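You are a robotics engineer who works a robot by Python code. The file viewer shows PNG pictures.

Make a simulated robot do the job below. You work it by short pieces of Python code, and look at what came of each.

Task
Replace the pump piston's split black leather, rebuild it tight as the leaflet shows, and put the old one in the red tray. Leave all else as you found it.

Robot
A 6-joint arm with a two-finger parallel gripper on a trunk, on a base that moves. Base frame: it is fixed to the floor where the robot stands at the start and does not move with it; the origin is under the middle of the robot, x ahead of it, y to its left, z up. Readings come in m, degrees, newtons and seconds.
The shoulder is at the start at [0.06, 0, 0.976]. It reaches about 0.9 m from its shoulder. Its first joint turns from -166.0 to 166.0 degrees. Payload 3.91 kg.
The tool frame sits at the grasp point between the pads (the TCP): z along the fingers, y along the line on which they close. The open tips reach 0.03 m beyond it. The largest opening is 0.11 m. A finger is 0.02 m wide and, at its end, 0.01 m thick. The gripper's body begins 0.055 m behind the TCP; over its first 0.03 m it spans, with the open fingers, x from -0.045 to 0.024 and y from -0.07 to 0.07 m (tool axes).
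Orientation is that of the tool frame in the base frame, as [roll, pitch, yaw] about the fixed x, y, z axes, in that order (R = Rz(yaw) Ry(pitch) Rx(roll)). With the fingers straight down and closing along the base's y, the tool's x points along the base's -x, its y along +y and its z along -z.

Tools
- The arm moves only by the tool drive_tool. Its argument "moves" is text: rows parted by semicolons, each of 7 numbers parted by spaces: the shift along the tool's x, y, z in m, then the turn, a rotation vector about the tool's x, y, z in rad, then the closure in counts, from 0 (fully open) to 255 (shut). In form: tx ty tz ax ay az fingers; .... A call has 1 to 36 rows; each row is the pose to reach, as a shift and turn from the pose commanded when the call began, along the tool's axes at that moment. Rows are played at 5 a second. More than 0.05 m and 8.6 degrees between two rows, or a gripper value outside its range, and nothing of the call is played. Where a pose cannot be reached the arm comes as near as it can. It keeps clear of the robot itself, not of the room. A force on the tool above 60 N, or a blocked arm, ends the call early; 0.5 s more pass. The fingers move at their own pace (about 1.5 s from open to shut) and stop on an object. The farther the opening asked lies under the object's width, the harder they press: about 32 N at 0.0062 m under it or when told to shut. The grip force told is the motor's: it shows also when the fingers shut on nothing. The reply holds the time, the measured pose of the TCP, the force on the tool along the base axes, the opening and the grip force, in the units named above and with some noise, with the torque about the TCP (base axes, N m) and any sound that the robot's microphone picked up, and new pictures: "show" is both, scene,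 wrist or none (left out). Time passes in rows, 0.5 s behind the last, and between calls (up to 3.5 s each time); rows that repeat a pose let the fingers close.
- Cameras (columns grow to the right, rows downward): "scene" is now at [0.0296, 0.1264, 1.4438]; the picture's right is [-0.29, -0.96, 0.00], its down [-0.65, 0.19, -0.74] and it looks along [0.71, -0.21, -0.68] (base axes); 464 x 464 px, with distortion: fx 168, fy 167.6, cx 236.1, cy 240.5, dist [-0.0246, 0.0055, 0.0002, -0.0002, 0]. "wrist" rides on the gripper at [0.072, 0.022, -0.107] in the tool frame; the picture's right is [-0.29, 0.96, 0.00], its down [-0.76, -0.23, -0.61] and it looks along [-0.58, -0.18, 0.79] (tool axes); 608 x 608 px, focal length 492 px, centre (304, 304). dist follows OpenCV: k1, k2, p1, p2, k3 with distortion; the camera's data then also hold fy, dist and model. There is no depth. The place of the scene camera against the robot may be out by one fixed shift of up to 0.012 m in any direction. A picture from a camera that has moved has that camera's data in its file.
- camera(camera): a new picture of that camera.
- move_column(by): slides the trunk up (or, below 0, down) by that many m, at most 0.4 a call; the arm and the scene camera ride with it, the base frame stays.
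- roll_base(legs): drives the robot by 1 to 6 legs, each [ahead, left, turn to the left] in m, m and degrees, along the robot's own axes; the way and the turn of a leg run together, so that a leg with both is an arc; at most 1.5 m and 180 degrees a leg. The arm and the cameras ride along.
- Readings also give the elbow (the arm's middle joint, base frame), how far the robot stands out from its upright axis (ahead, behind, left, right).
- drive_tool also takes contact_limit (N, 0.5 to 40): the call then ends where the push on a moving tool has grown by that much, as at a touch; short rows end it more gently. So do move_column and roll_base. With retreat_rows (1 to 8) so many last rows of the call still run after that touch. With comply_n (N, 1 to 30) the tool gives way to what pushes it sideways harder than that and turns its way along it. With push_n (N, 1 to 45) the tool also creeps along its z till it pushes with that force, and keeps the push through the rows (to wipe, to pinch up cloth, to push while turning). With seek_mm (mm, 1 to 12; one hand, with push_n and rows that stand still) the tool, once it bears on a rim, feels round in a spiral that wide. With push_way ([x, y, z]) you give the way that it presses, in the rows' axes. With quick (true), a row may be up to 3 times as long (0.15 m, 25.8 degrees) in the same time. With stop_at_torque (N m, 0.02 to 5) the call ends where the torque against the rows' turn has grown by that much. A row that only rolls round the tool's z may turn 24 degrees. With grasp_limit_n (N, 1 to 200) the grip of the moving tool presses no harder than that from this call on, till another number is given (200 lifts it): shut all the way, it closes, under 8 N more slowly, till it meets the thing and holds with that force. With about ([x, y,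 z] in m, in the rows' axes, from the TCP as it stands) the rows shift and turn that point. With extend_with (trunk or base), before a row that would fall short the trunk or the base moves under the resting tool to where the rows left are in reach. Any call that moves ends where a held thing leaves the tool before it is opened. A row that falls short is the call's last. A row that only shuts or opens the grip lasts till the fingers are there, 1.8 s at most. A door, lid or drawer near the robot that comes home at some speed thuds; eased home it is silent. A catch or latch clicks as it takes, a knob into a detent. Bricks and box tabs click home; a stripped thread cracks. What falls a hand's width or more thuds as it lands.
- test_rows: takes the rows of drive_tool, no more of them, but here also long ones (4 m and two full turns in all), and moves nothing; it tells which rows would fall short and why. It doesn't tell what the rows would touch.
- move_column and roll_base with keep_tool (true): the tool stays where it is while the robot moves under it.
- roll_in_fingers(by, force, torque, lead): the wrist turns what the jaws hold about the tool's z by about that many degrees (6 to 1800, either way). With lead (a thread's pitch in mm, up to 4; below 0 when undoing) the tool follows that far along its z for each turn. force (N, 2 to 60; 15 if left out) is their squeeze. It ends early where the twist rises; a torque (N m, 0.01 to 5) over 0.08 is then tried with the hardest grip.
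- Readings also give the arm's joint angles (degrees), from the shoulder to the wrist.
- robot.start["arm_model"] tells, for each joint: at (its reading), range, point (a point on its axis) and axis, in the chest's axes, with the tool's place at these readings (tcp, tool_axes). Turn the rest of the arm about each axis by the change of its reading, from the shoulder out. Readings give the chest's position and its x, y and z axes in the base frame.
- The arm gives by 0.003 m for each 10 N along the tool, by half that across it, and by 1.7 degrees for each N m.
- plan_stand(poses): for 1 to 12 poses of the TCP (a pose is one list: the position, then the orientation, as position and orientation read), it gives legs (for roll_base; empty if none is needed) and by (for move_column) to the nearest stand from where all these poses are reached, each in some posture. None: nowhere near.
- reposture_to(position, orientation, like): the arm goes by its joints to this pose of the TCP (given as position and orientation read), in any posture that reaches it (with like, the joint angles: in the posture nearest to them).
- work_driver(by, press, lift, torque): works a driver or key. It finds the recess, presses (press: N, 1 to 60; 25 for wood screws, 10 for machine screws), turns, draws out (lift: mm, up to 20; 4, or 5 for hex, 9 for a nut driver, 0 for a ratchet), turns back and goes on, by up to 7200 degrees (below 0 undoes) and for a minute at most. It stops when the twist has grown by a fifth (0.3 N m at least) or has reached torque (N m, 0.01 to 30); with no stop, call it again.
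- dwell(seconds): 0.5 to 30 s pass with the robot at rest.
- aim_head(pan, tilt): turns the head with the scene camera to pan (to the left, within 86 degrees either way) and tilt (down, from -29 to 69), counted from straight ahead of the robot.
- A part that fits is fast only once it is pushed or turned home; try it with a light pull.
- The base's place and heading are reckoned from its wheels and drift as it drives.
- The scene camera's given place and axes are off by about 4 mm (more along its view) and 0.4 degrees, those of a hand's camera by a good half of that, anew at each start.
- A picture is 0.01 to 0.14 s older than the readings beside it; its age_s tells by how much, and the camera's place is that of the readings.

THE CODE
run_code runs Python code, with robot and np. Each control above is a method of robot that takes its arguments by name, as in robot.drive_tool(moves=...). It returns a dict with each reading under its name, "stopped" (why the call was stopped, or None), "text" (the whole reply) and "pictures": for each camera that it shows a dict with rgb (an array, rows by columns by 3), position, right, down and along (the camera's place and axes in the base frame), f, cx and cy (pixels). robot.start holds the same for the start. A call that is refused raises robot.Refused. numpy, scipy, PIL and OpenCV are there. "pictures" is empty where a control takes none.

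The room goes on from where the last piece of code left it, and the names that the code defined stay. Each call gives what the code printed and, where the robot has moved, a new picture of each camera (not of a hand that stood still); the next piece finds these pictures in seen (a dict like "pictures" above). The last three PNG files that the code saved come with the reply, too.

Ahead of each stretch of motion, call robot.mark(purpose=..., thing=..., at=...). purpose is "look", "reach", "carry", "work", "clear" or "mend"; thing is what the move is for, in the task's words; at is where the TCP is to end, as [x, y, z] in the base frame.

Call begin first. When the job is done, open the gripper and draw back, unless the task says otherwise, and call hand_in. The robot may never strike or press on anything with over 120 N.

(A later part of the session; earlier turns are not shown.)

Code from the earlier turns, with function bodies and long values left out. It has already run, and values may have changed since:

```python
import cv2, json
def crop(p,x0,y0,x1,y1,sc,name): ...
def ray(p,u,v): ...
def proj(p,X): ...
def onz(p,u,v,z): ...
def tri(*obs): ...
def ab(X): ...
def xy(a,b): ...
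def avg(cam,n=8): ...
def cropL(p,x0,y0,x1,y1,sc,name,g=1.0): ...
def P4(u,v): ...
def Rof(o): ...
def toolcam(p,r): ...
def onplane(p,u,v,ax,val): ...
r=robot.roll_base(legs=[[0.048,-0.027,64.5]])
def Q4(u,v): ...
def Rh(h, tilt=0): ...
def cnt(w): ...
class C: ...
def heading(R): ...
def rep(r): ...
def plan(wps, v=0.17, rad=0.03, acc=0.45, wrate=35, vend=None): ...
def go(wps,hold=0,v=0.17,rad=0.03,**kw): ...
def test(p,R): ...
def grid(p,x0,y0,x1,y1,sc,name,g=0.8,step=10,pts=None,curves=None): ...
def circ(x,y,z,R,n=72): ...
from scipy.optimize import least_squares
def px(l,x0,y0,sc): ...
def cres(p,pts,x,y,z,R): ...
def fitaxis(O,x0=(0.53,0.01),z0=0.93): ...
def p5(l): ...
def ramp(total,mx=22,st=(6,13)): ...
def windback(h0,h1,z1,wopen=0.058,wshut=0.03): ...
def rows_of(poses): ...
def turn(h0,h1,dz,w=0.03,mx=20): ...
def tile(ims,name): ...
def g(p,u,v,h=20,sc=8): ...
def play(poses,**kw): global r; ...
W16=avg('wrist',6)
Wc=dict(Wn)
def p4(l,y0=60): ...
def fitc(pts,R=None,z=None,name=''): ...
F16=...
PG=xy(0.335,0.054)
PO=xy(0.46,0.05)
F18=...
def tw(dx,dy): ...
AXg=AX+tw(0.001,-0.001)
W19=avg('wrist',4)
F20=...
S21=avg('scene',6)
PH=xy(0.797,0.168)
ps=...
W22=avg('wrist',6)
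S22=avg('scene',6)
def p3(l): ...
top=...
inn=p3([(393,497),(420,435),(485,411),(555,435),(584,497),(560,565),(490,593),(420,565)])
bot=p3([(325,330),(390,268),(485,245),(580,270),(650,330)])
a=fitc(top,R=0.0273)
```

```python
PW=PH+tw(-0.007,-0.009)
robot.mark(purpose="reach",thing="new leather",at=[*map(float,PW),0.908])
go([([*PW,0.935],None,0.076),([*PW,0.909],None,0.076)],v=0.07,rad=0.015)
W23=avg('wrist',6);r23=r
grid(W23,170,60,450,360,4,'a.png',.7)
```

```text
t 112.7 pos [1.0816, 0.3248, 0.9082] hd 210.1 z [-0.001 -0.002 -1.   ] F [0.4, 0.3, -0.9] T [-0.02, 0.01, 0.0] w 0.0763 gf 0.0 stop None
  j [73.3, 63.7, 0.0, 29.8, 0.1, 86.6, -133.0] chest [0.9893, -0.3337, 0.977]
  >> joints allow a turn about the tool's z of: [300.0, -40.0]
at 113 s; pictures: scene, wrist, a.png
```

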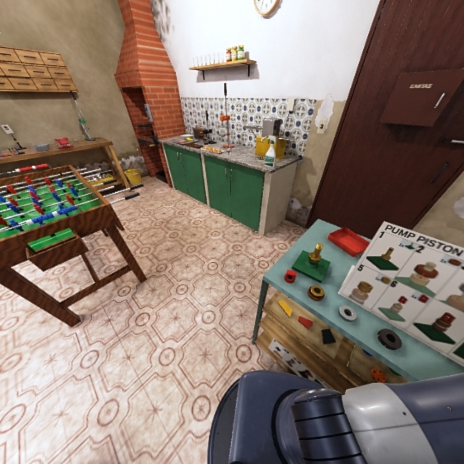

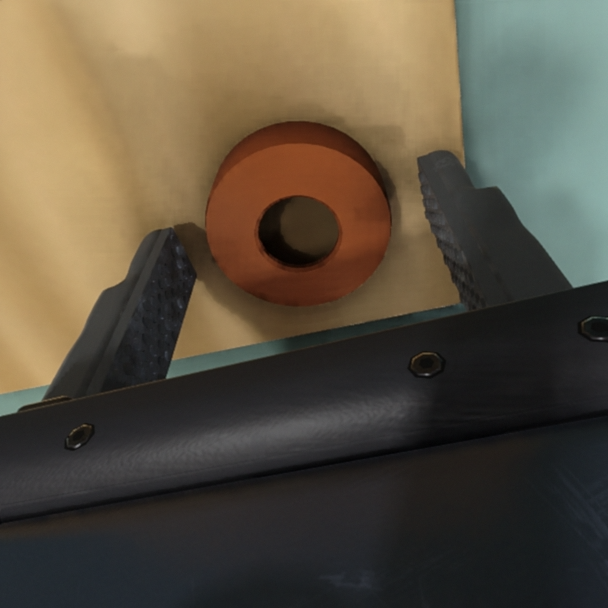

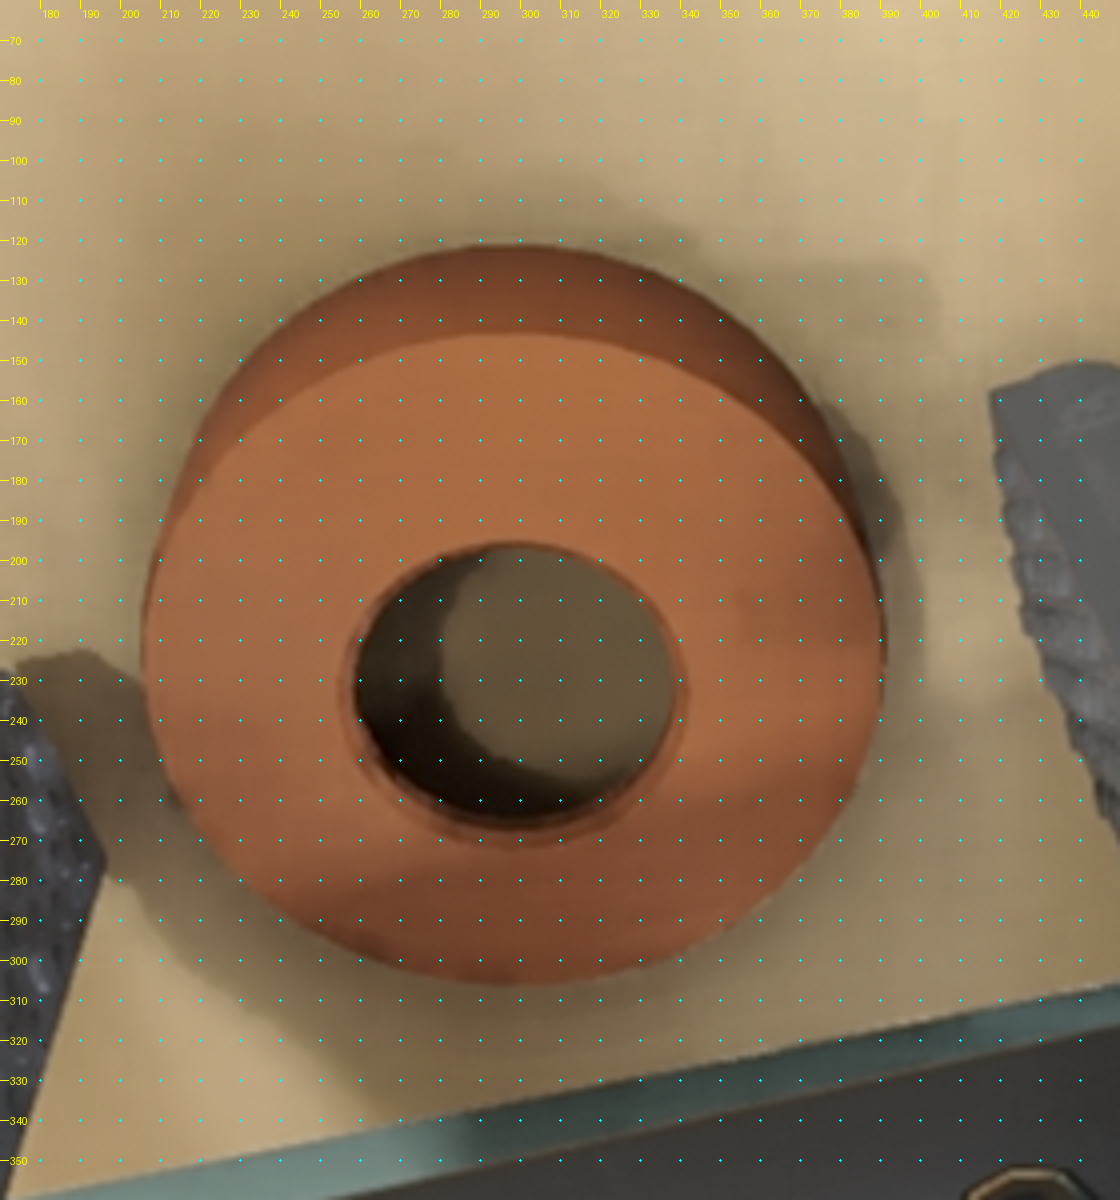

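```python
play([(C.p,C.R,0.044)])
W23g=avg('wrist',4)
assert 0.054<r['width']<0.059
robot.mark(purpose="carry",thing="new leather",at=[*map(float,AXg),0.956])
ps=plan([([*PW,0.955],None,None,0.1),([*xy(0.795,0.04),0.99],Rh(204),None),([*xy(0.31,0.06),1.04],Rh(125),None),([*AXg,1.055],Rh(123),None),([*AXg,1.0417],None,None,0.06)],v=0.2,rad=0.05,wrate=38)
print(len(ps));play(ps)
W24=avg('wrist',6);r24=r
grid(W24,170,40,450,340,4,'a.png',.7)
```

```text
t 113.5 pos [1.0816, 0.3248, 0.9082] hd 210.1 z [-0.001 -0.002 -1.   ] F [-0.5, 0.3, 0.7] T [-0.01, -0.03, 0.01] w 0.0567 gf 31.7 stop None
  j [73.3, 63.7, 0.0, 29.7, 0.1, 86.7, -133.0] chest [0.9893, -0.3337, 0.977]
  >> mean force: [-0.06, -0.22, 0.05]
  >> joints allow a turn about the tool's z of: [300.0, -40.0]
26
t 119.7 pos [0.5261, 0.0092, 1.0406] hd 123.3 z [ 0.001  0.001 -1.   ] F [0.9, 0.6, 0.7] T [0.02, 0.04, -0.03] w 0.0567 gf 32.1 stop None
  j [8.1, 34.6, 0.0, 57.9, 0.1, 87.5, 19.2] chest [0.9878, -0.3348, 0.975]
  >> joints allow a turn about the tool's z of: [150.0, -190.0]
at 120 s; pictures: scene, wrist, a.png
```

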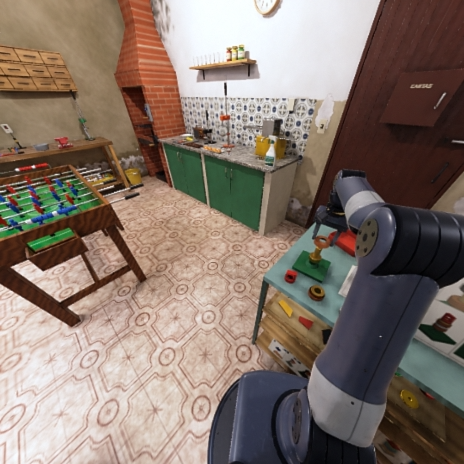

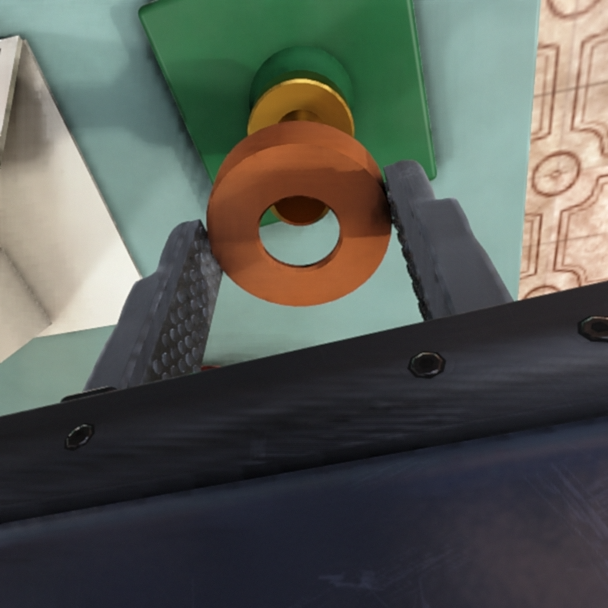

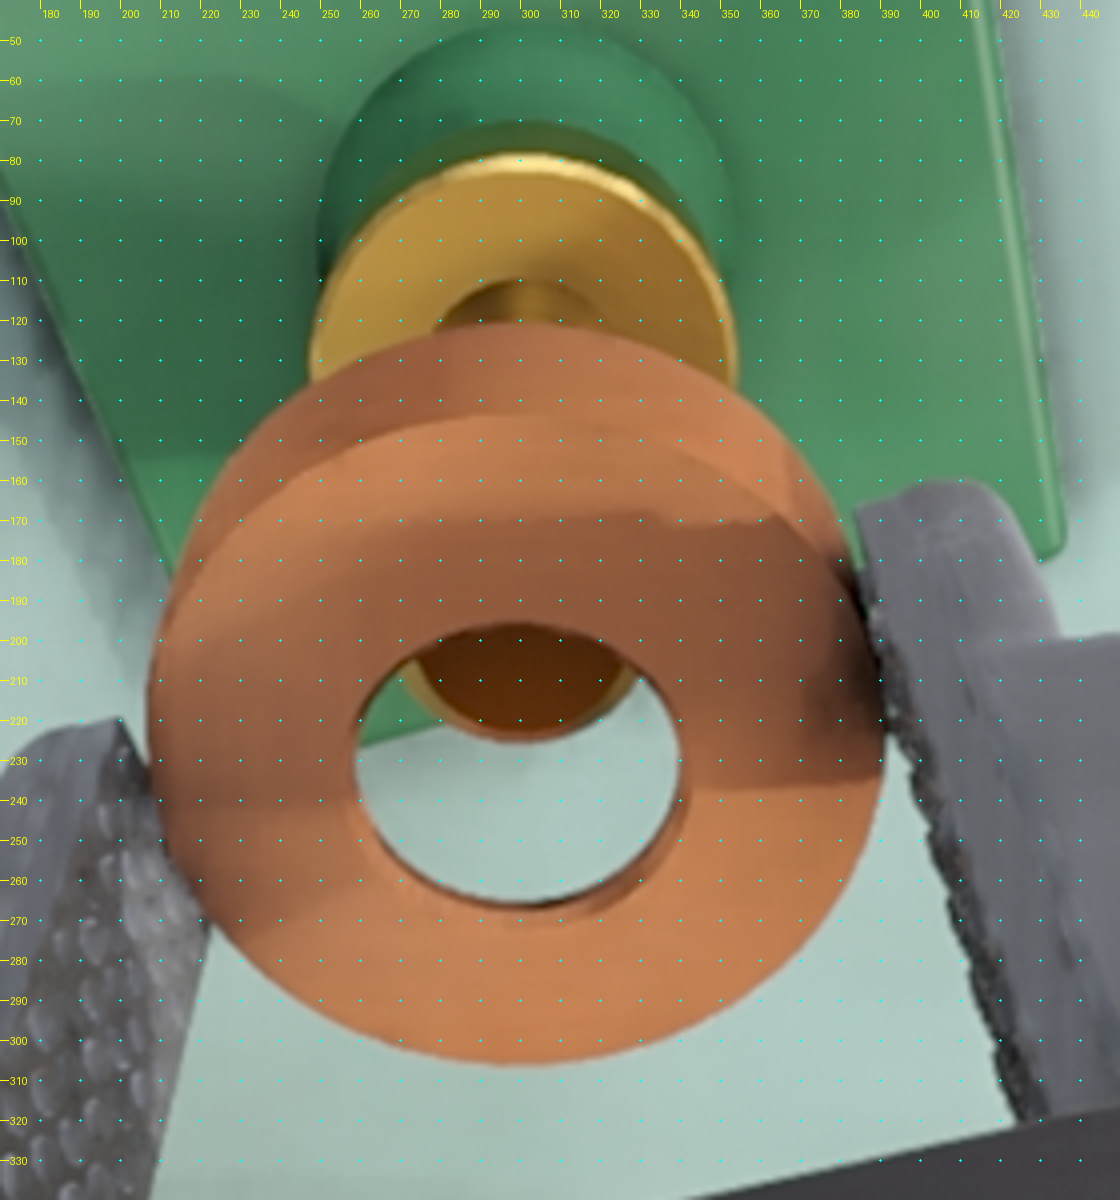

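```python
def fit2(pts,z,R,name=''):
    so=least_squares(lambda q:1000*np.array(cres(Wc,pts,q[0],q[1],z,R)),[0,0],x_scale=.01);print(name,'xy',so.x,'rms %.2f'%np.sqrt(np.mean(so.fun**2)));return so.x
top=p4([(148,740),(180,600),(270,490),(400,428),(515,413),(650,435),(780,515),(860,620),(885,750),(850,880),(770,980),(650,1045),(520,1066),(380,1040),(260,970),(180,870)],40)
fitc(top,name='held');fitc(top,R=0.0273);fitc(top,z=0.022)
print('black in hand');fitc(p4(F20['top']),R=0.0273)
hole=p4([(355,765),(385,685),(450,637),(520,623),(595,640),(655,688),(681,765),(655,840),(595,888),(520,902),(440,885),(380,838)],40)
fitc(hole,name='hole')
sp=p4([(415,665),(445,705),(480,725),(520,732),(565,724),(600,700),(622,668)],40)
fit2(sp,1.041-0.9928,0.0095,'spindle now')
fit2(p4([(450,690),(480,705),(518,711),(555,705),(585,690)],40),1.0417-0.9928,0.0095,'spindle W16')
col=p4([(309,365),(330,275),(390,197),(450,165),(525,152),(600,167),(670,212),(720,285),(738,365)],40)
fitc(col,z=1.041-0.932,name='collar')
fitc(p4(F16['greytop'],40),z=1.0417-0.9505,name='greytop W16')
for W_,z,c in[(W16,1.0417,[(140.5,9),(435.5,174)]),(W24,1.041,[(140.5,13),(434.5,177.5)])]:print(np.mean([onz(Wc,*uv,z-0.872) for uv in c],0))
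tile([g(W16,140,20),g(W24,140,20),g(W16,436,175),g(W24,436,175)],'a.png')
```

```text
held yzR [0.0004 0.0218 0.0272] rms 0.11
 xyz [-0.0002  0.0004  0.0221] rms 0.10
 xyR [-0.0001  0.0004  0.0273] rms 0.10
black in hand
 xyz [0.0008 0.0004 0.0193] rms 0.21
hole yzR [0.0005 0.0225 0.0119] rms 0.15
spindle now xy [-0.0009  0.0001] rms 0.04
spindle W16 xy [0.0007 0.0004] rms 0.01
collar xyR [-0.      0.0003  0.0234] rms 0.05
greytop W16 xyR [0.0012 0.0002 0.0261] rms 0.09
[-0.0011  0.0003  0.1697]
[-0.0027 -0.0005  0.169 ]
at 120 s; pictures: a.png
```

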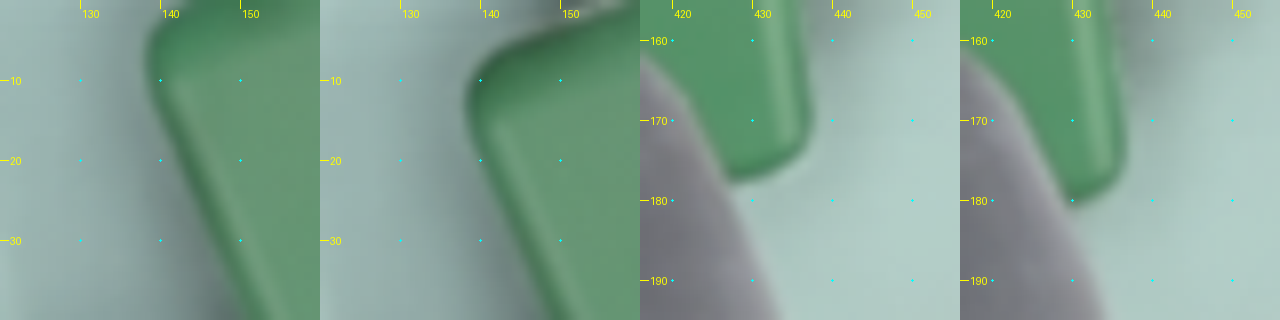

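```python
AX2=AXg+tw(-0.001,-0.0003)
robot.mark(purpose="carry",thing="new leather",at=[*map(float,AX2),0.958])
zs=list(np.arange(1.037,0.965,-0.005))+list(np.arange(0.964,0.949,-0.002))
play([([*AX2,z],Rh(123),0.044) for z in zs],contact_limit=6)
print(C.p)
W25=avg('wrist',6);r25=r
grid(W25,170,60,450,360,4,'a.png',.7)
```

```text
t 121.6 pos [0.5269, 0.0112, 1.0179] hd 123.2 z [ 0.001 -0.001 -1.   ] F [-0.3, 0.2, 0.2] T [-0.02, -0.01, 0.02] w 0.0567 gf 31.5 stop stopped in row 7: the force on the tool changed by as much as was asked; the commanded pose now lies on the row's line, as far along as the tool got
  j [8.2, 35.4, 0.0, 60.9, 0.0, 83.7, 19.0] chest [0.9878, -0.3348, 0.975]
  >> joints allow a turn about the tool's z of: [150.0, -190.0]
  >> stopped in row 7: the force on the tool changed by as much as was asked; the commanded pose now lies on the row's line, as far along as the tool got
[0.5257 0.012  1.0179]
at 122 s; pictures: scene, wrist, a.png
```

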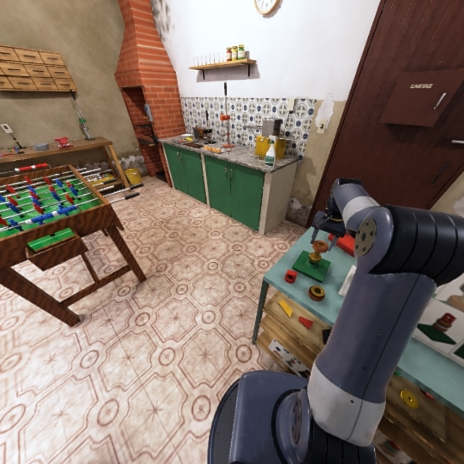

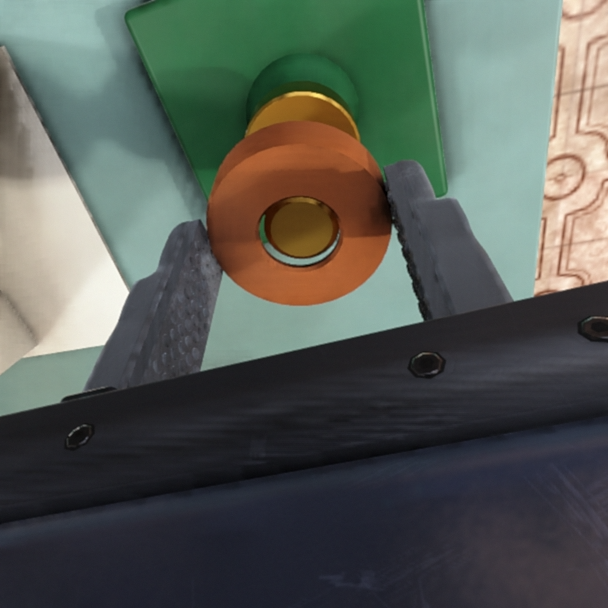

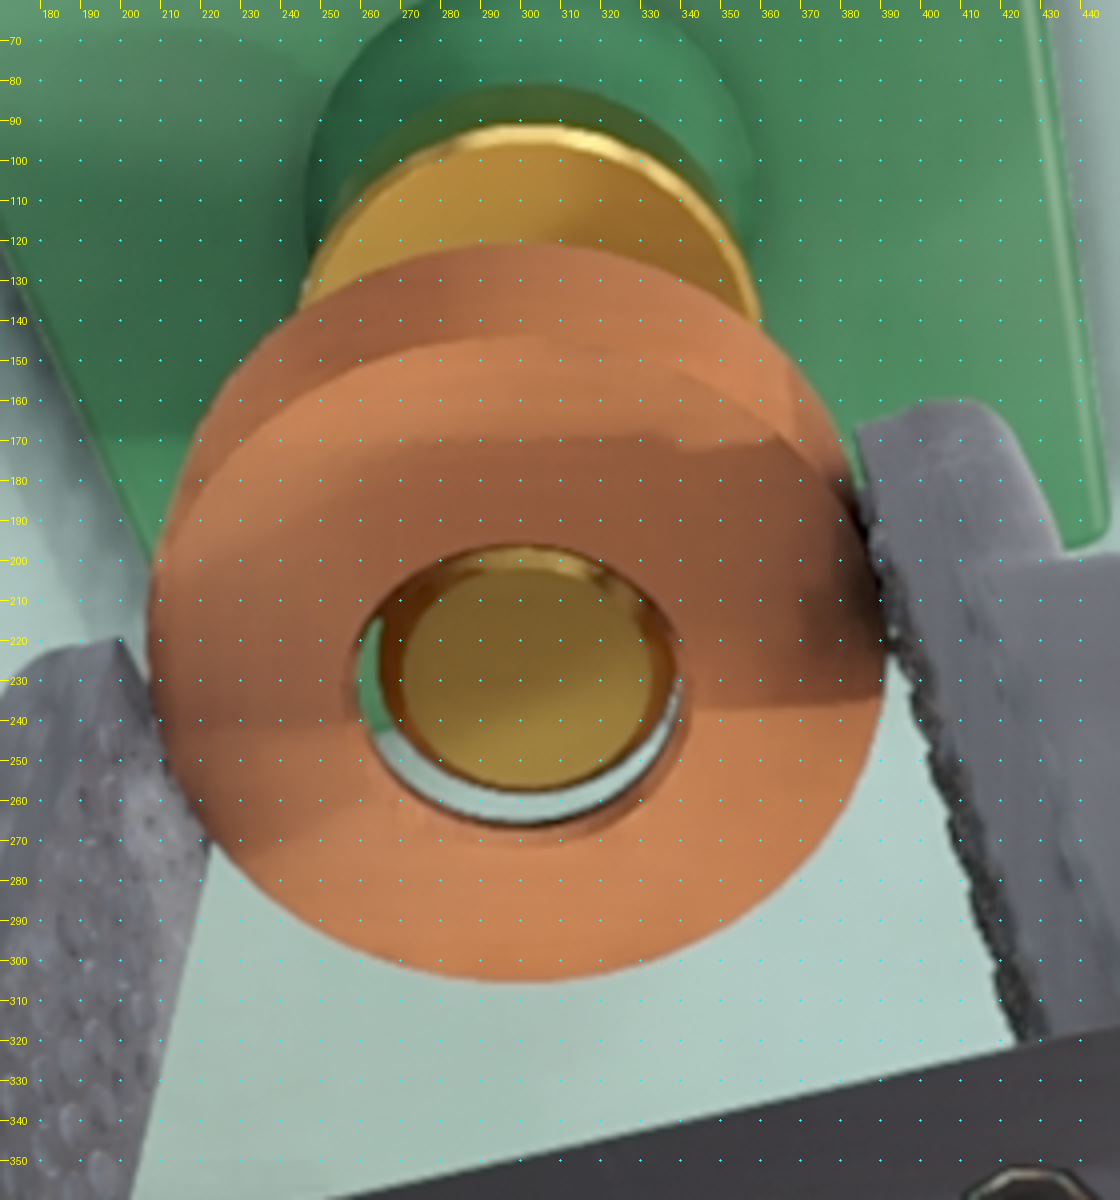

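```python
sp=p4([(402,675),(420,617),(470,577),(527,566),(585,580),(632,618),(652,678),(635,735),(590,774),(527,789),(465,773),(420,732)])
fitc(sp,R=0.0095,name='spin');fitc(sp,z=0.025,name='spin')
hole=p4([(356,685),(385,605),(450,557),(520,544),(595,560),(655,608),(681,685),(655,762),(595,808),(520,822),(440,805),(380,758)])
fitc(hole,z=0.0228,name='hole')
top=p4([(148,660),(180,520),(270,410),(400,350),(515,335),(650,357),(780,437),(860,540),(885,670),(850,800),(770,898),(650,962),(520,983),(380,958),(260,888),(180,790)])
fitc(top,R=0.0273,name='held')
col=p4([(300,305),(335,235),(400,165),(460,135),(530,124),(600,138),(670,180),(725,240),(760,315)])
fitc(col,z=1.0179-0.932,name='collar')
grid(W25,250,185,350,280,11,'a.png',.6)
```

```text
spin xyz [-0.0008  0.0009  0.0251] rms 0.07
spin xyR [-0.0008  0.001   0.0095] rms 0.07
hole xyR [-0.0002  0.0005  0.012 ] rms 0.15
held xyz [-0.0004  0.0003  0.0226] rms 0.14
collar xyR [0.0005 0.0011 0.0232] rms 0.24
at 122 s; pictures: a.png
```

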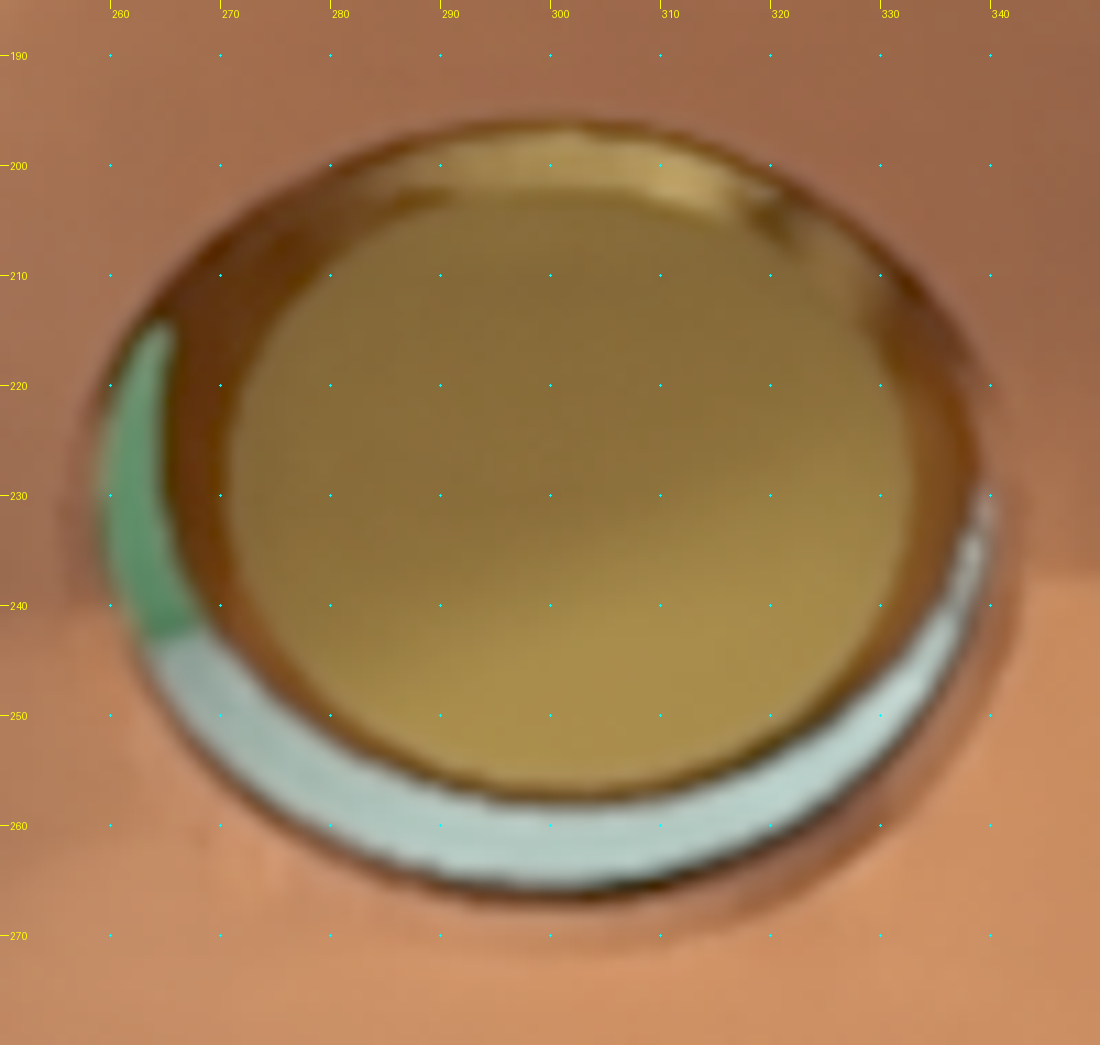

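```python
AX2=AX2+tw(0.0002,0.0008)
zs=[1.0182,1.016,1.013,1.009]+list(np.arange(1.004,0.965,-0.005))+list(np.arange(0.964,0.949,-0.002))
play([([*AX2,z],Rh(123),0.044) for z in zs],contact_limit=7)
print(C.p)
W26=avg('wrist',6);r26=r
grid(W26,170,60,450,360,4,'a.png',.7)
```

```text
t 123.7 pos [0.5277, 0.0103, 1.0002] hd 123.1 z [ 0.002 -0.003 -1.   ] F [1.5, -2.0, -0.5] T [-0.07, 0.0, 0.01] w 0.0567 gf 31.9 stop stopped in row 8: the force on the tool changed by as much as was asked; the commanded pose now lies on the row's line, as far along as the tool got
  j [8.1, 36.2, 0.0, 62.7, 0.1, 81.4, 19.1] chest [0.9879, -0.335, 0.975]
  >> joints allow a turn about the tool's z of: [150.0, -190.0]
  >> stopped in row 8: the force on the tool changed by as much as was asked; the commanded pose now lies on the row's line, as far along as the tool got
[0.5251 0.0114 1.0003]
at 124 s; pictures: scene, wrist, a.png
```

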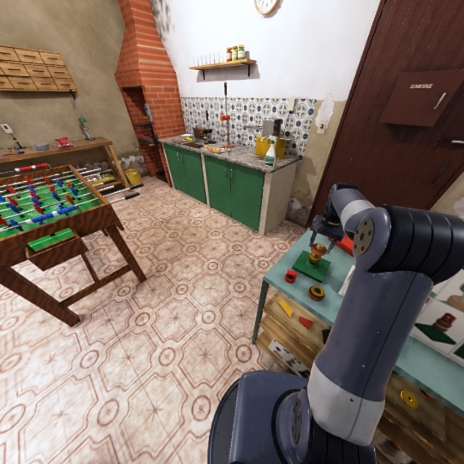

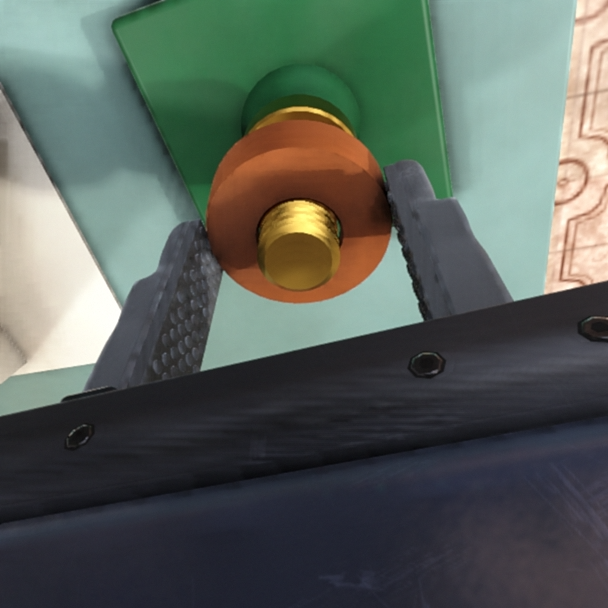

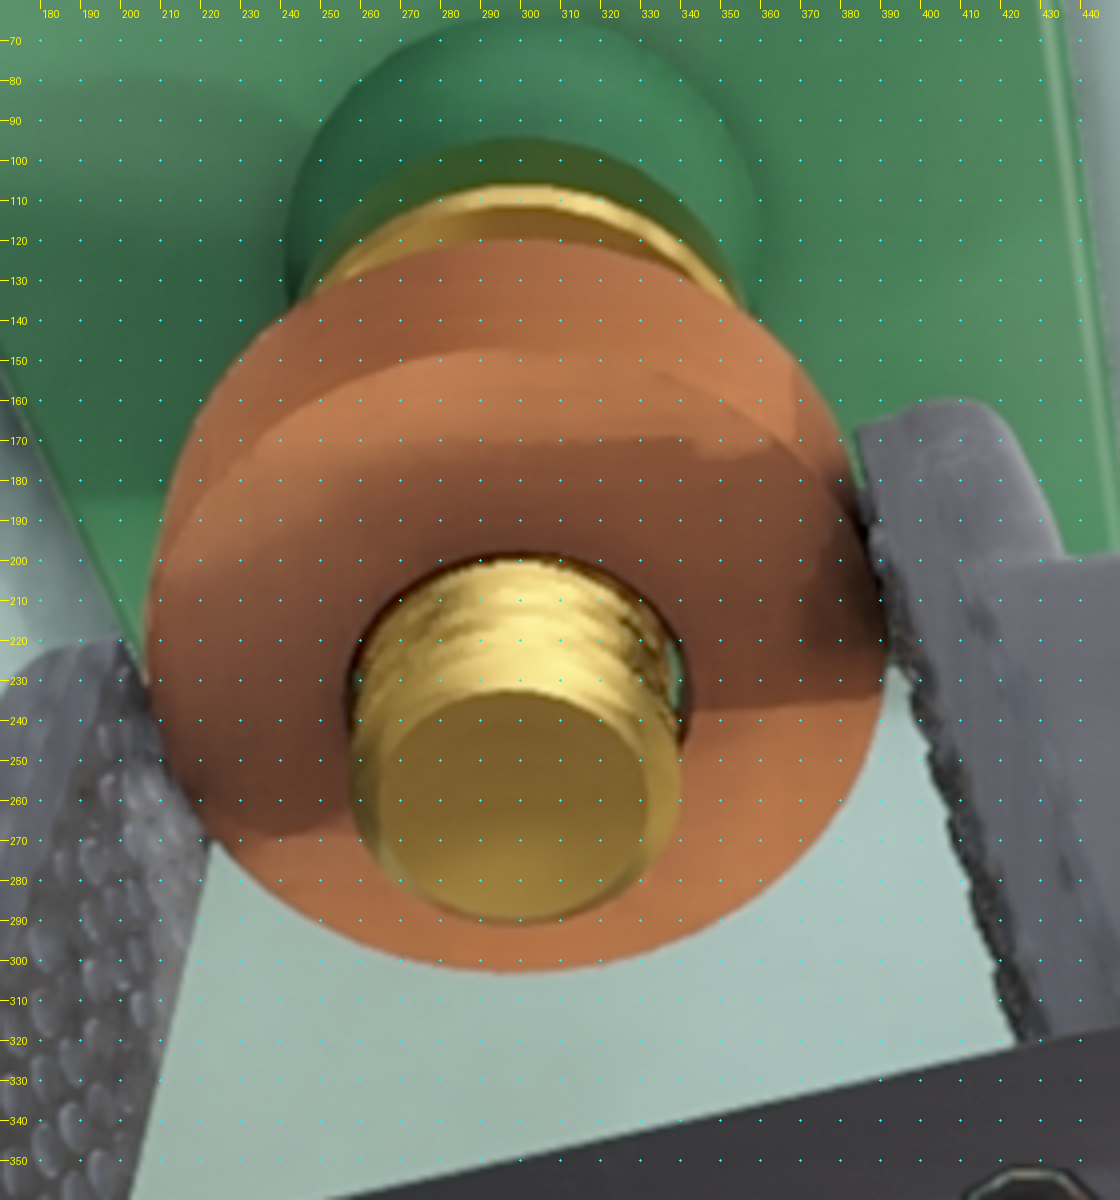

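```python
AX2=AX2+tw(0.0012,-0.0003)
zs=[0.9995,0.997]+list(np.arange(0.993,0.965,-0.005))+list(np.arange(0.964,0.949,-0.002))
play([([*AX2,z],Rh(123),0.044) for z in zs],contact_limit=9)
print(C.p)
W27=avg('wrist',6);r27=r
grid(W27,170,60,450,360,4,'a.png',.7)
```

```text
t 127.5 pos [0.5266, 0.0105, 0.956] hd 123.2 z [ 0.  0. -1.] F [-1.1, -0.5, 2.3] T [0.04, 0.02, -0.01] w 0.0567 gf 32.4 stop stopped in row 16: the force on the tool changed by as much as was asked; the commanded pose now lies on the row's line, as far along as the tool got
  j [8.1, 38.0, 0.0, 67.5, 0.0, 74.4, 19.2] chest [0.9878, -0.3348, 0.9749]
  >> joints allow a turn about the tool's z of: [150.0, -190.0]
  >> stopped in row 16: the force on the tool changed by as much as was asked; the commanded pose now lies on the row's line, as far along as the tool got
[0.526  0.0106 0.956 ]
at 128 s; pictures: scene, wrist, a.png
```

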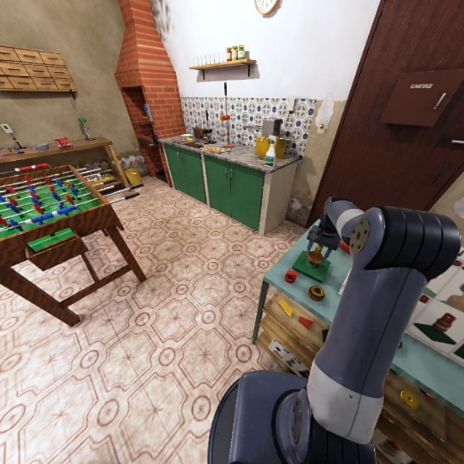

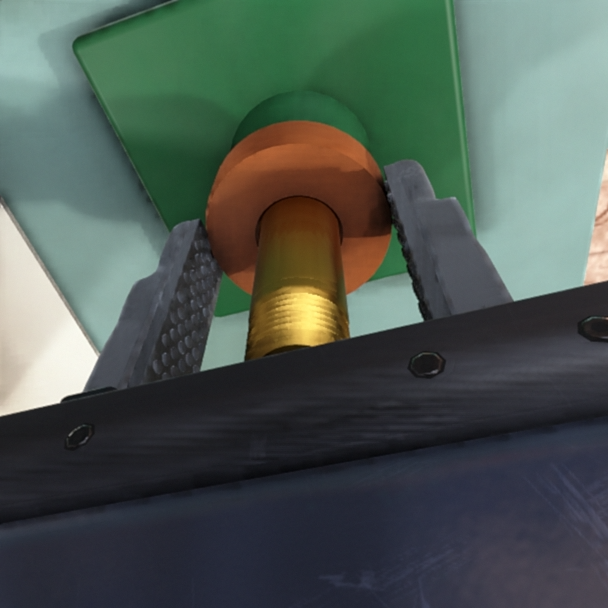

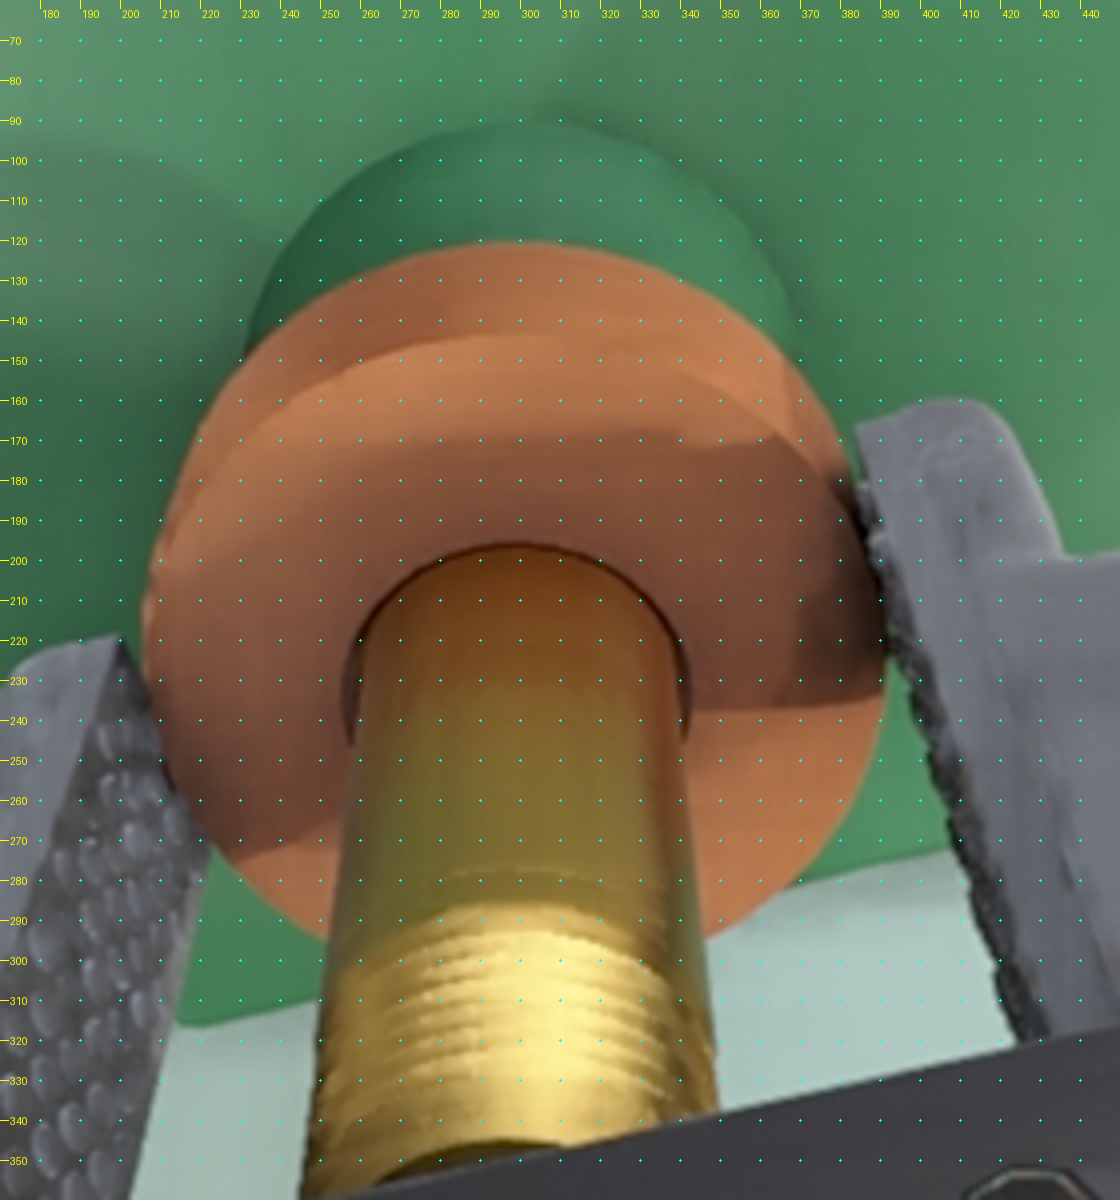

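```python
robot.mark(purpose="clear",thing="new leather",at=[*map(float,AX2),0.956])
play([(C.p,C.R,0.074)])
robot.mark(purpose="reach",thing="grey spacer",at=[*map(float,PG),0.8955])
go([([*AX2,1.045],None,0.074),([*PG,1.0],None,0.07),([*PG,0.93],None,0.07),([*PG,0.8955],None,0.07,0.08)],rad=0.04)
W28=avg('wrist',6);r28=r
tile([g(W28,300,220,110,3),g(W19,300,220,110,3)],'a.png')
```

```text
t 128.3 pos [0.5277, 0.0102, 0.9553] hd 123.2 z [ 0.  0. -1.] F [0.3, -0.1, 0.5] T [0.04, 0.01, 0.01] w 0.0746 gf 0.1 stop None
  j [8.0, 38.1, 0.0, 67.6, 0.0, 74.3, 19.2] chest [0.9877, -0.3348, 0.975]
  >> mean force: [-0.03, -0.04, 0.73]
  >> joints allow a turn about the tool's z of: [150.0, -190.0]
t 132.4 pos [0.7489, -0.0088, 0.8959] hd 123.2 z [-0.001  0.001 -1.   ] F [0.2, -0.4, -0.2] T [-0.02, -0.04, 0.01] w 0.0718 gf 0.1 stop None
  j [28.1, 20.5, 0.0, 106.5, 0.1, 52.9, -1.0] chest [0.9883, -0.3349, 0.975]
  >> joints allow a turn about the tool's z of: [170.0, -170.0]
at 132 s; pictures: scene, wrist, a.png
```

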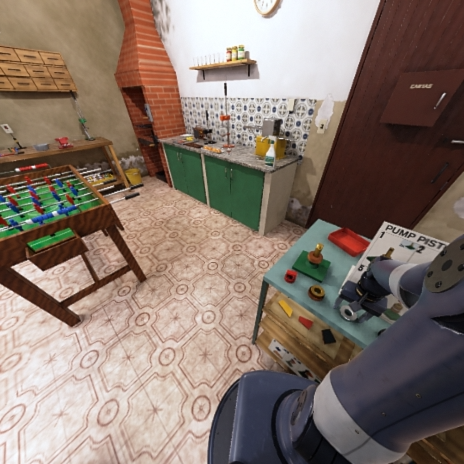

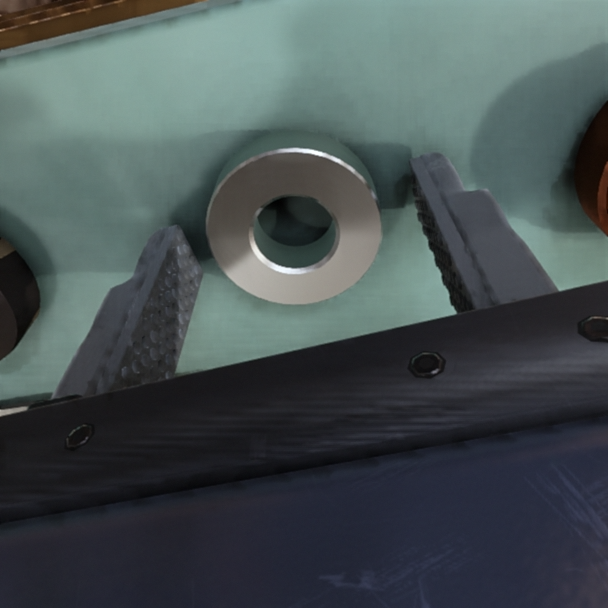

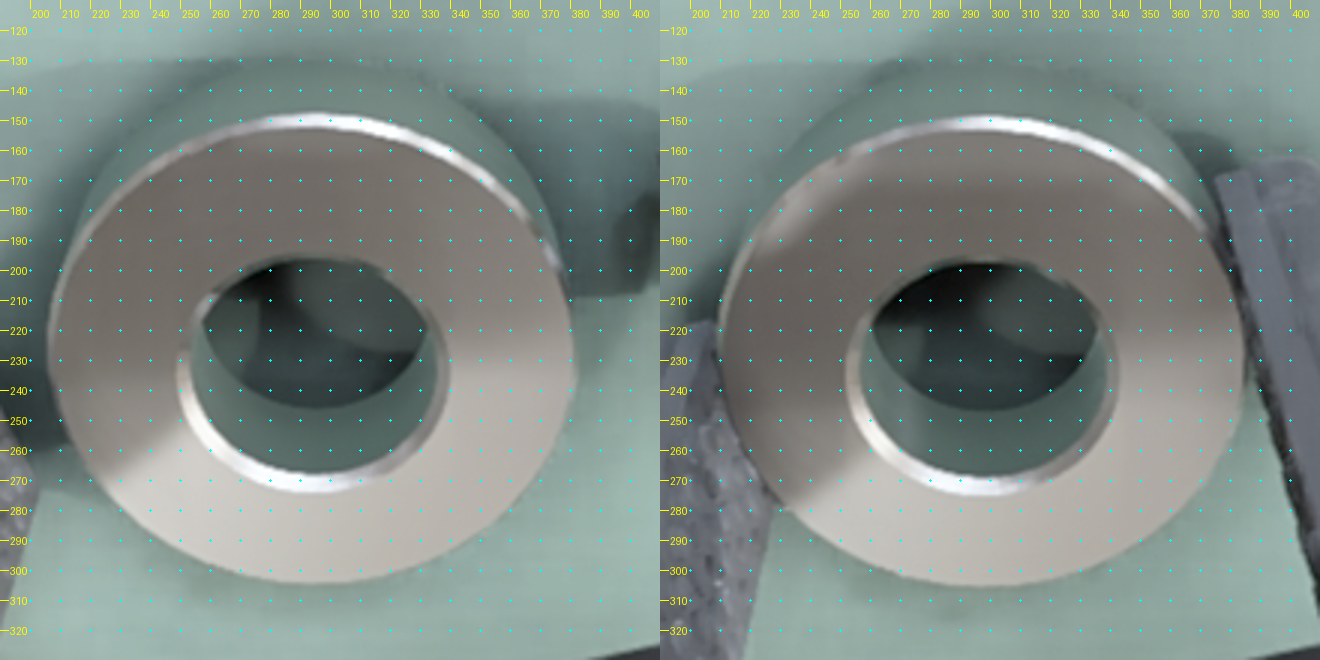

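```python
PG2=PG+tw(0.0005,-0.0009)
play([([*PG2,0.8955],C.R,0.064),([*PG2,0.8955],C.R,0.04)])
assert 0.049<r['width']<0.054
robot.mark(purpose="carry",thing="grey spacer",at=[*map(float,AX2),0.970])
go([([*PG2,1.01],None,None),([*AX2,1.062],None,None),([*AX2,1.0417],None,None,0.06)],rad=0.05)
W29=avg('wrist',6);r29=r
def track(Wa,Wb,u,v,h=12,srch=14):
    a=cv2.cvtColor(Wa['rgb'],cv2.COLOR_RGB2GRAY).astype(np.float32);b=cv2.cvtColor(Wb['rgb'],cv2.COLOR_RGB2GRAY).astype(np.float32)
    P=40;a=np.pad(a,P,'edge');b=np.pad(b,P,'edge');u+=P;v+=P
    m=cv2.matchTemplate(b[v-h-srch:v+h+srch,u-h-srch:u+h+srch],a[v-h:v+h,u-h:u+h],cv2.TM_CCOEFF_NORMED)
    y,x=np.unravel_index(m.argmax(),m.shape);y=int(np.clip(y,1,m.shape[0]-2));x=int(np.clip(x,1,m.shape[1]-2))
    f=lambda l,c,r_:0.5*(l-r_)/(l-2*c+r_)
    return np.array([x-srch+f(*m[y,x-1:x+2]),y-srch+f(*m[y-1:y+2,x])]),m.max()
def rel(Wa,Wb):
    for (u,v),z in[((141,14),.169),((433,176),.169),((20,38),.178),((300,50),.166)]:
        d,c=track(Wa,Wb,u,v);print((u,v),d.round(2),'%.2f'%c,(onz(Wc,u+d[0],v+d[1],z)-onz(Wc,u,v,z))[:2])
rel(W24,W29)
grid(W29,170,40,450,340,4,'a.png',.7)
```

```text
t 133.1 pos [0.7508, -0.0088, 0.895] hd 123.2 z [-0.001  0.001 -1.   ] F [-0.3, 0.4, 0.5] T [-0.02, -0.03, 0.02] w 0.0519 gf 31.9 stop None
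  j [28.3, 20.5, 0.0, 106.6, 0.0, 52.8, -1.2] chest [0.9883, -0.3349, 0.975]
  >> joints allow a turn about the tool's z of: [170.0, -170.0]
t 136.9 pos [0.5274, 0.011, 1.0431] hd 123.2 z [-0.001  0.001 -1.   ] F [-0.2, 0.6, 0.3] T [-0.02, 0.0, 0.02] w 0.0519 gf 31.4 stop None
  j [8.1, 34.5, 0.0, 58.0, 0.0, 87.4, 19.1] chest [0.9878, -0.3348, 0.975]
  >> joints allow a turn about the tool's z of: [150.0, -190.0]
(141, 14) [ 0.64 -1.85] 0.98 [0.0006 0.0007]
(433, 176) [  7.51 -16.04] 0.87 [0.0085 0.0055]
(20, 38) [ 0.61 -1.92] 0.98 [0.0007 0.0009]
(300, 50) [13.12 -4.16] 0.72 [-0.0001  0.0068]
at 137 s; pictures: scene, wrist, a.png
```

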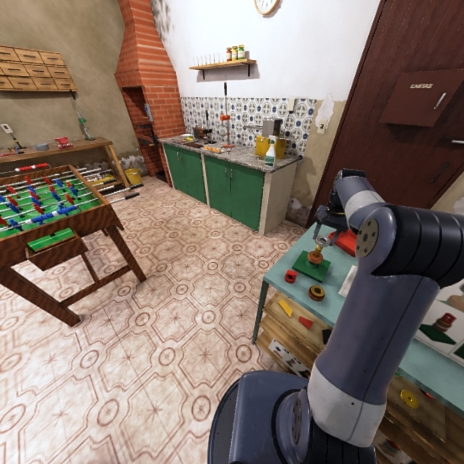

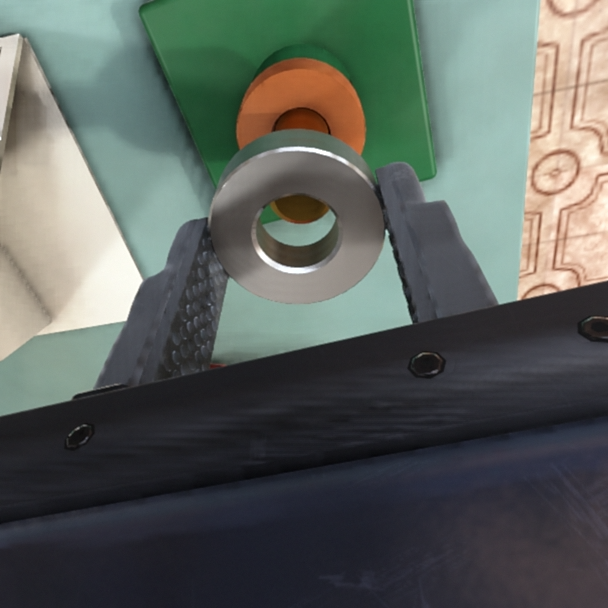

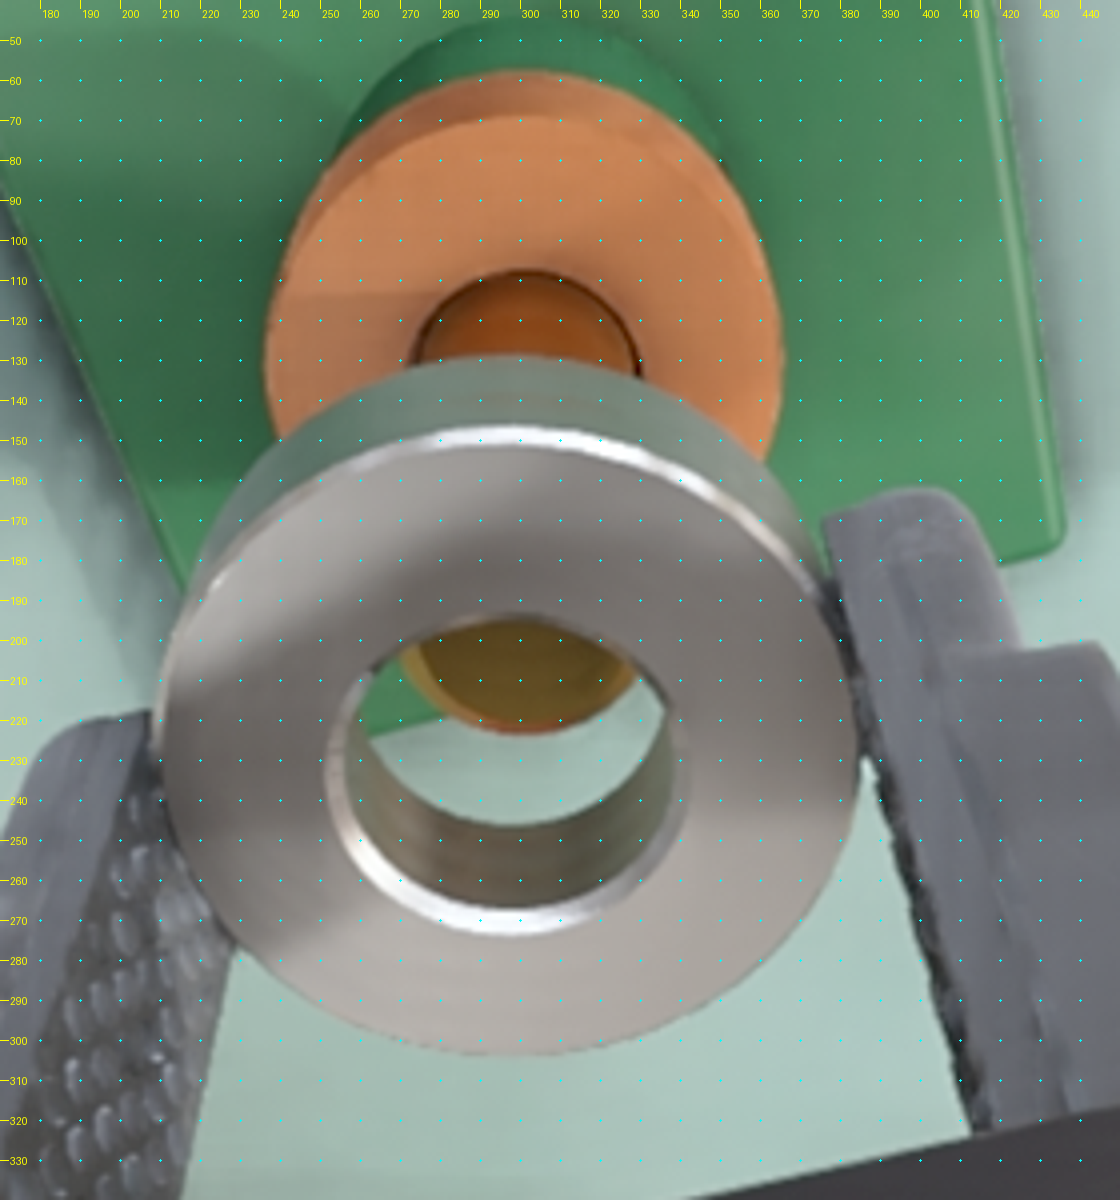

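```python
top=p4([(153,730),(175,625),(260,515),(380,448),(510,425),(640,447),(760,520),(835,625),(861,750),(830,875),(750,975),(630,1038),(505,1056),(380,1035),(260,968),(180,860)],40)
fitc(top,R=0.026,name='held');fitc(top,z=0.0215)
print('W18');fitc(p4(F18['greytop']),R=0.026)
lt=p4([(263,360),(285,260),(350,180),(430,130),(525,114),(620,135),(700,185),(760,265),(785,365),(765,460),(278,440)],40)
fitc(lt,R=0.0273,name='leather');fitc(lt,z=1.0417-0.9345)
```

```text
held xyz [ 0.0009 -0.      0.0204] rms 0.10
 xyR [ 0.0003 -0.0002  0.0262] rms 0.10
W18
 xyz [ 0.0013 -0.0009  0.0189] rms 0.16
leather xyz [ 0.0429  0.0144 -0.107 ] rms 0.00
 xyR [-0.0006  0.0001  0.0281] rms 0.25
at 137 s; pictures: none, as the robot has not moved
```

```python
AX3=AX2+tw(0.0,0.0008)
zs=list(np.arange(1.038,0.977,-0.005))+list(np.arange(0.975,0.962,-0.002))
play([([*AX3,z],Rh(123),0.04) for z in zs],contact_limit=8)
print(C.p)
W30=avg('wrist',6);r30=r
grid(W30,170,60,450,360,4,'a.png',.7)
```

```text
t 141.5 pos [0.5254, 0.01, 0.9699] hd 123.2 z [-0.     0.004 -1.   ] F [-1.0, -0.1, -1.3] T [0.0, 0.02, 0.03] w 0.0519 gf 31.6 stop stopped in row 20: the force on the tool changed by as much as was asked; the commanded pose now lies on the row's line, as far along as the tool got
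  j [8.0, 37.4, 0.0, 66.2, -0.1, 76.1, 19.2] chest [0.9877, -0.3347, 0.9749]
  >> joints allow a turn about the tool's z of: [150.0, -190.0]
  >> stopped in row 20: the force on the tool changed by as much as was asked; the commanded pose now lies on the row's line, as far along as the tool got
[0.5254 0.0101 0.9699]
at 142 s; pictures: scene, wrist, a.png
```

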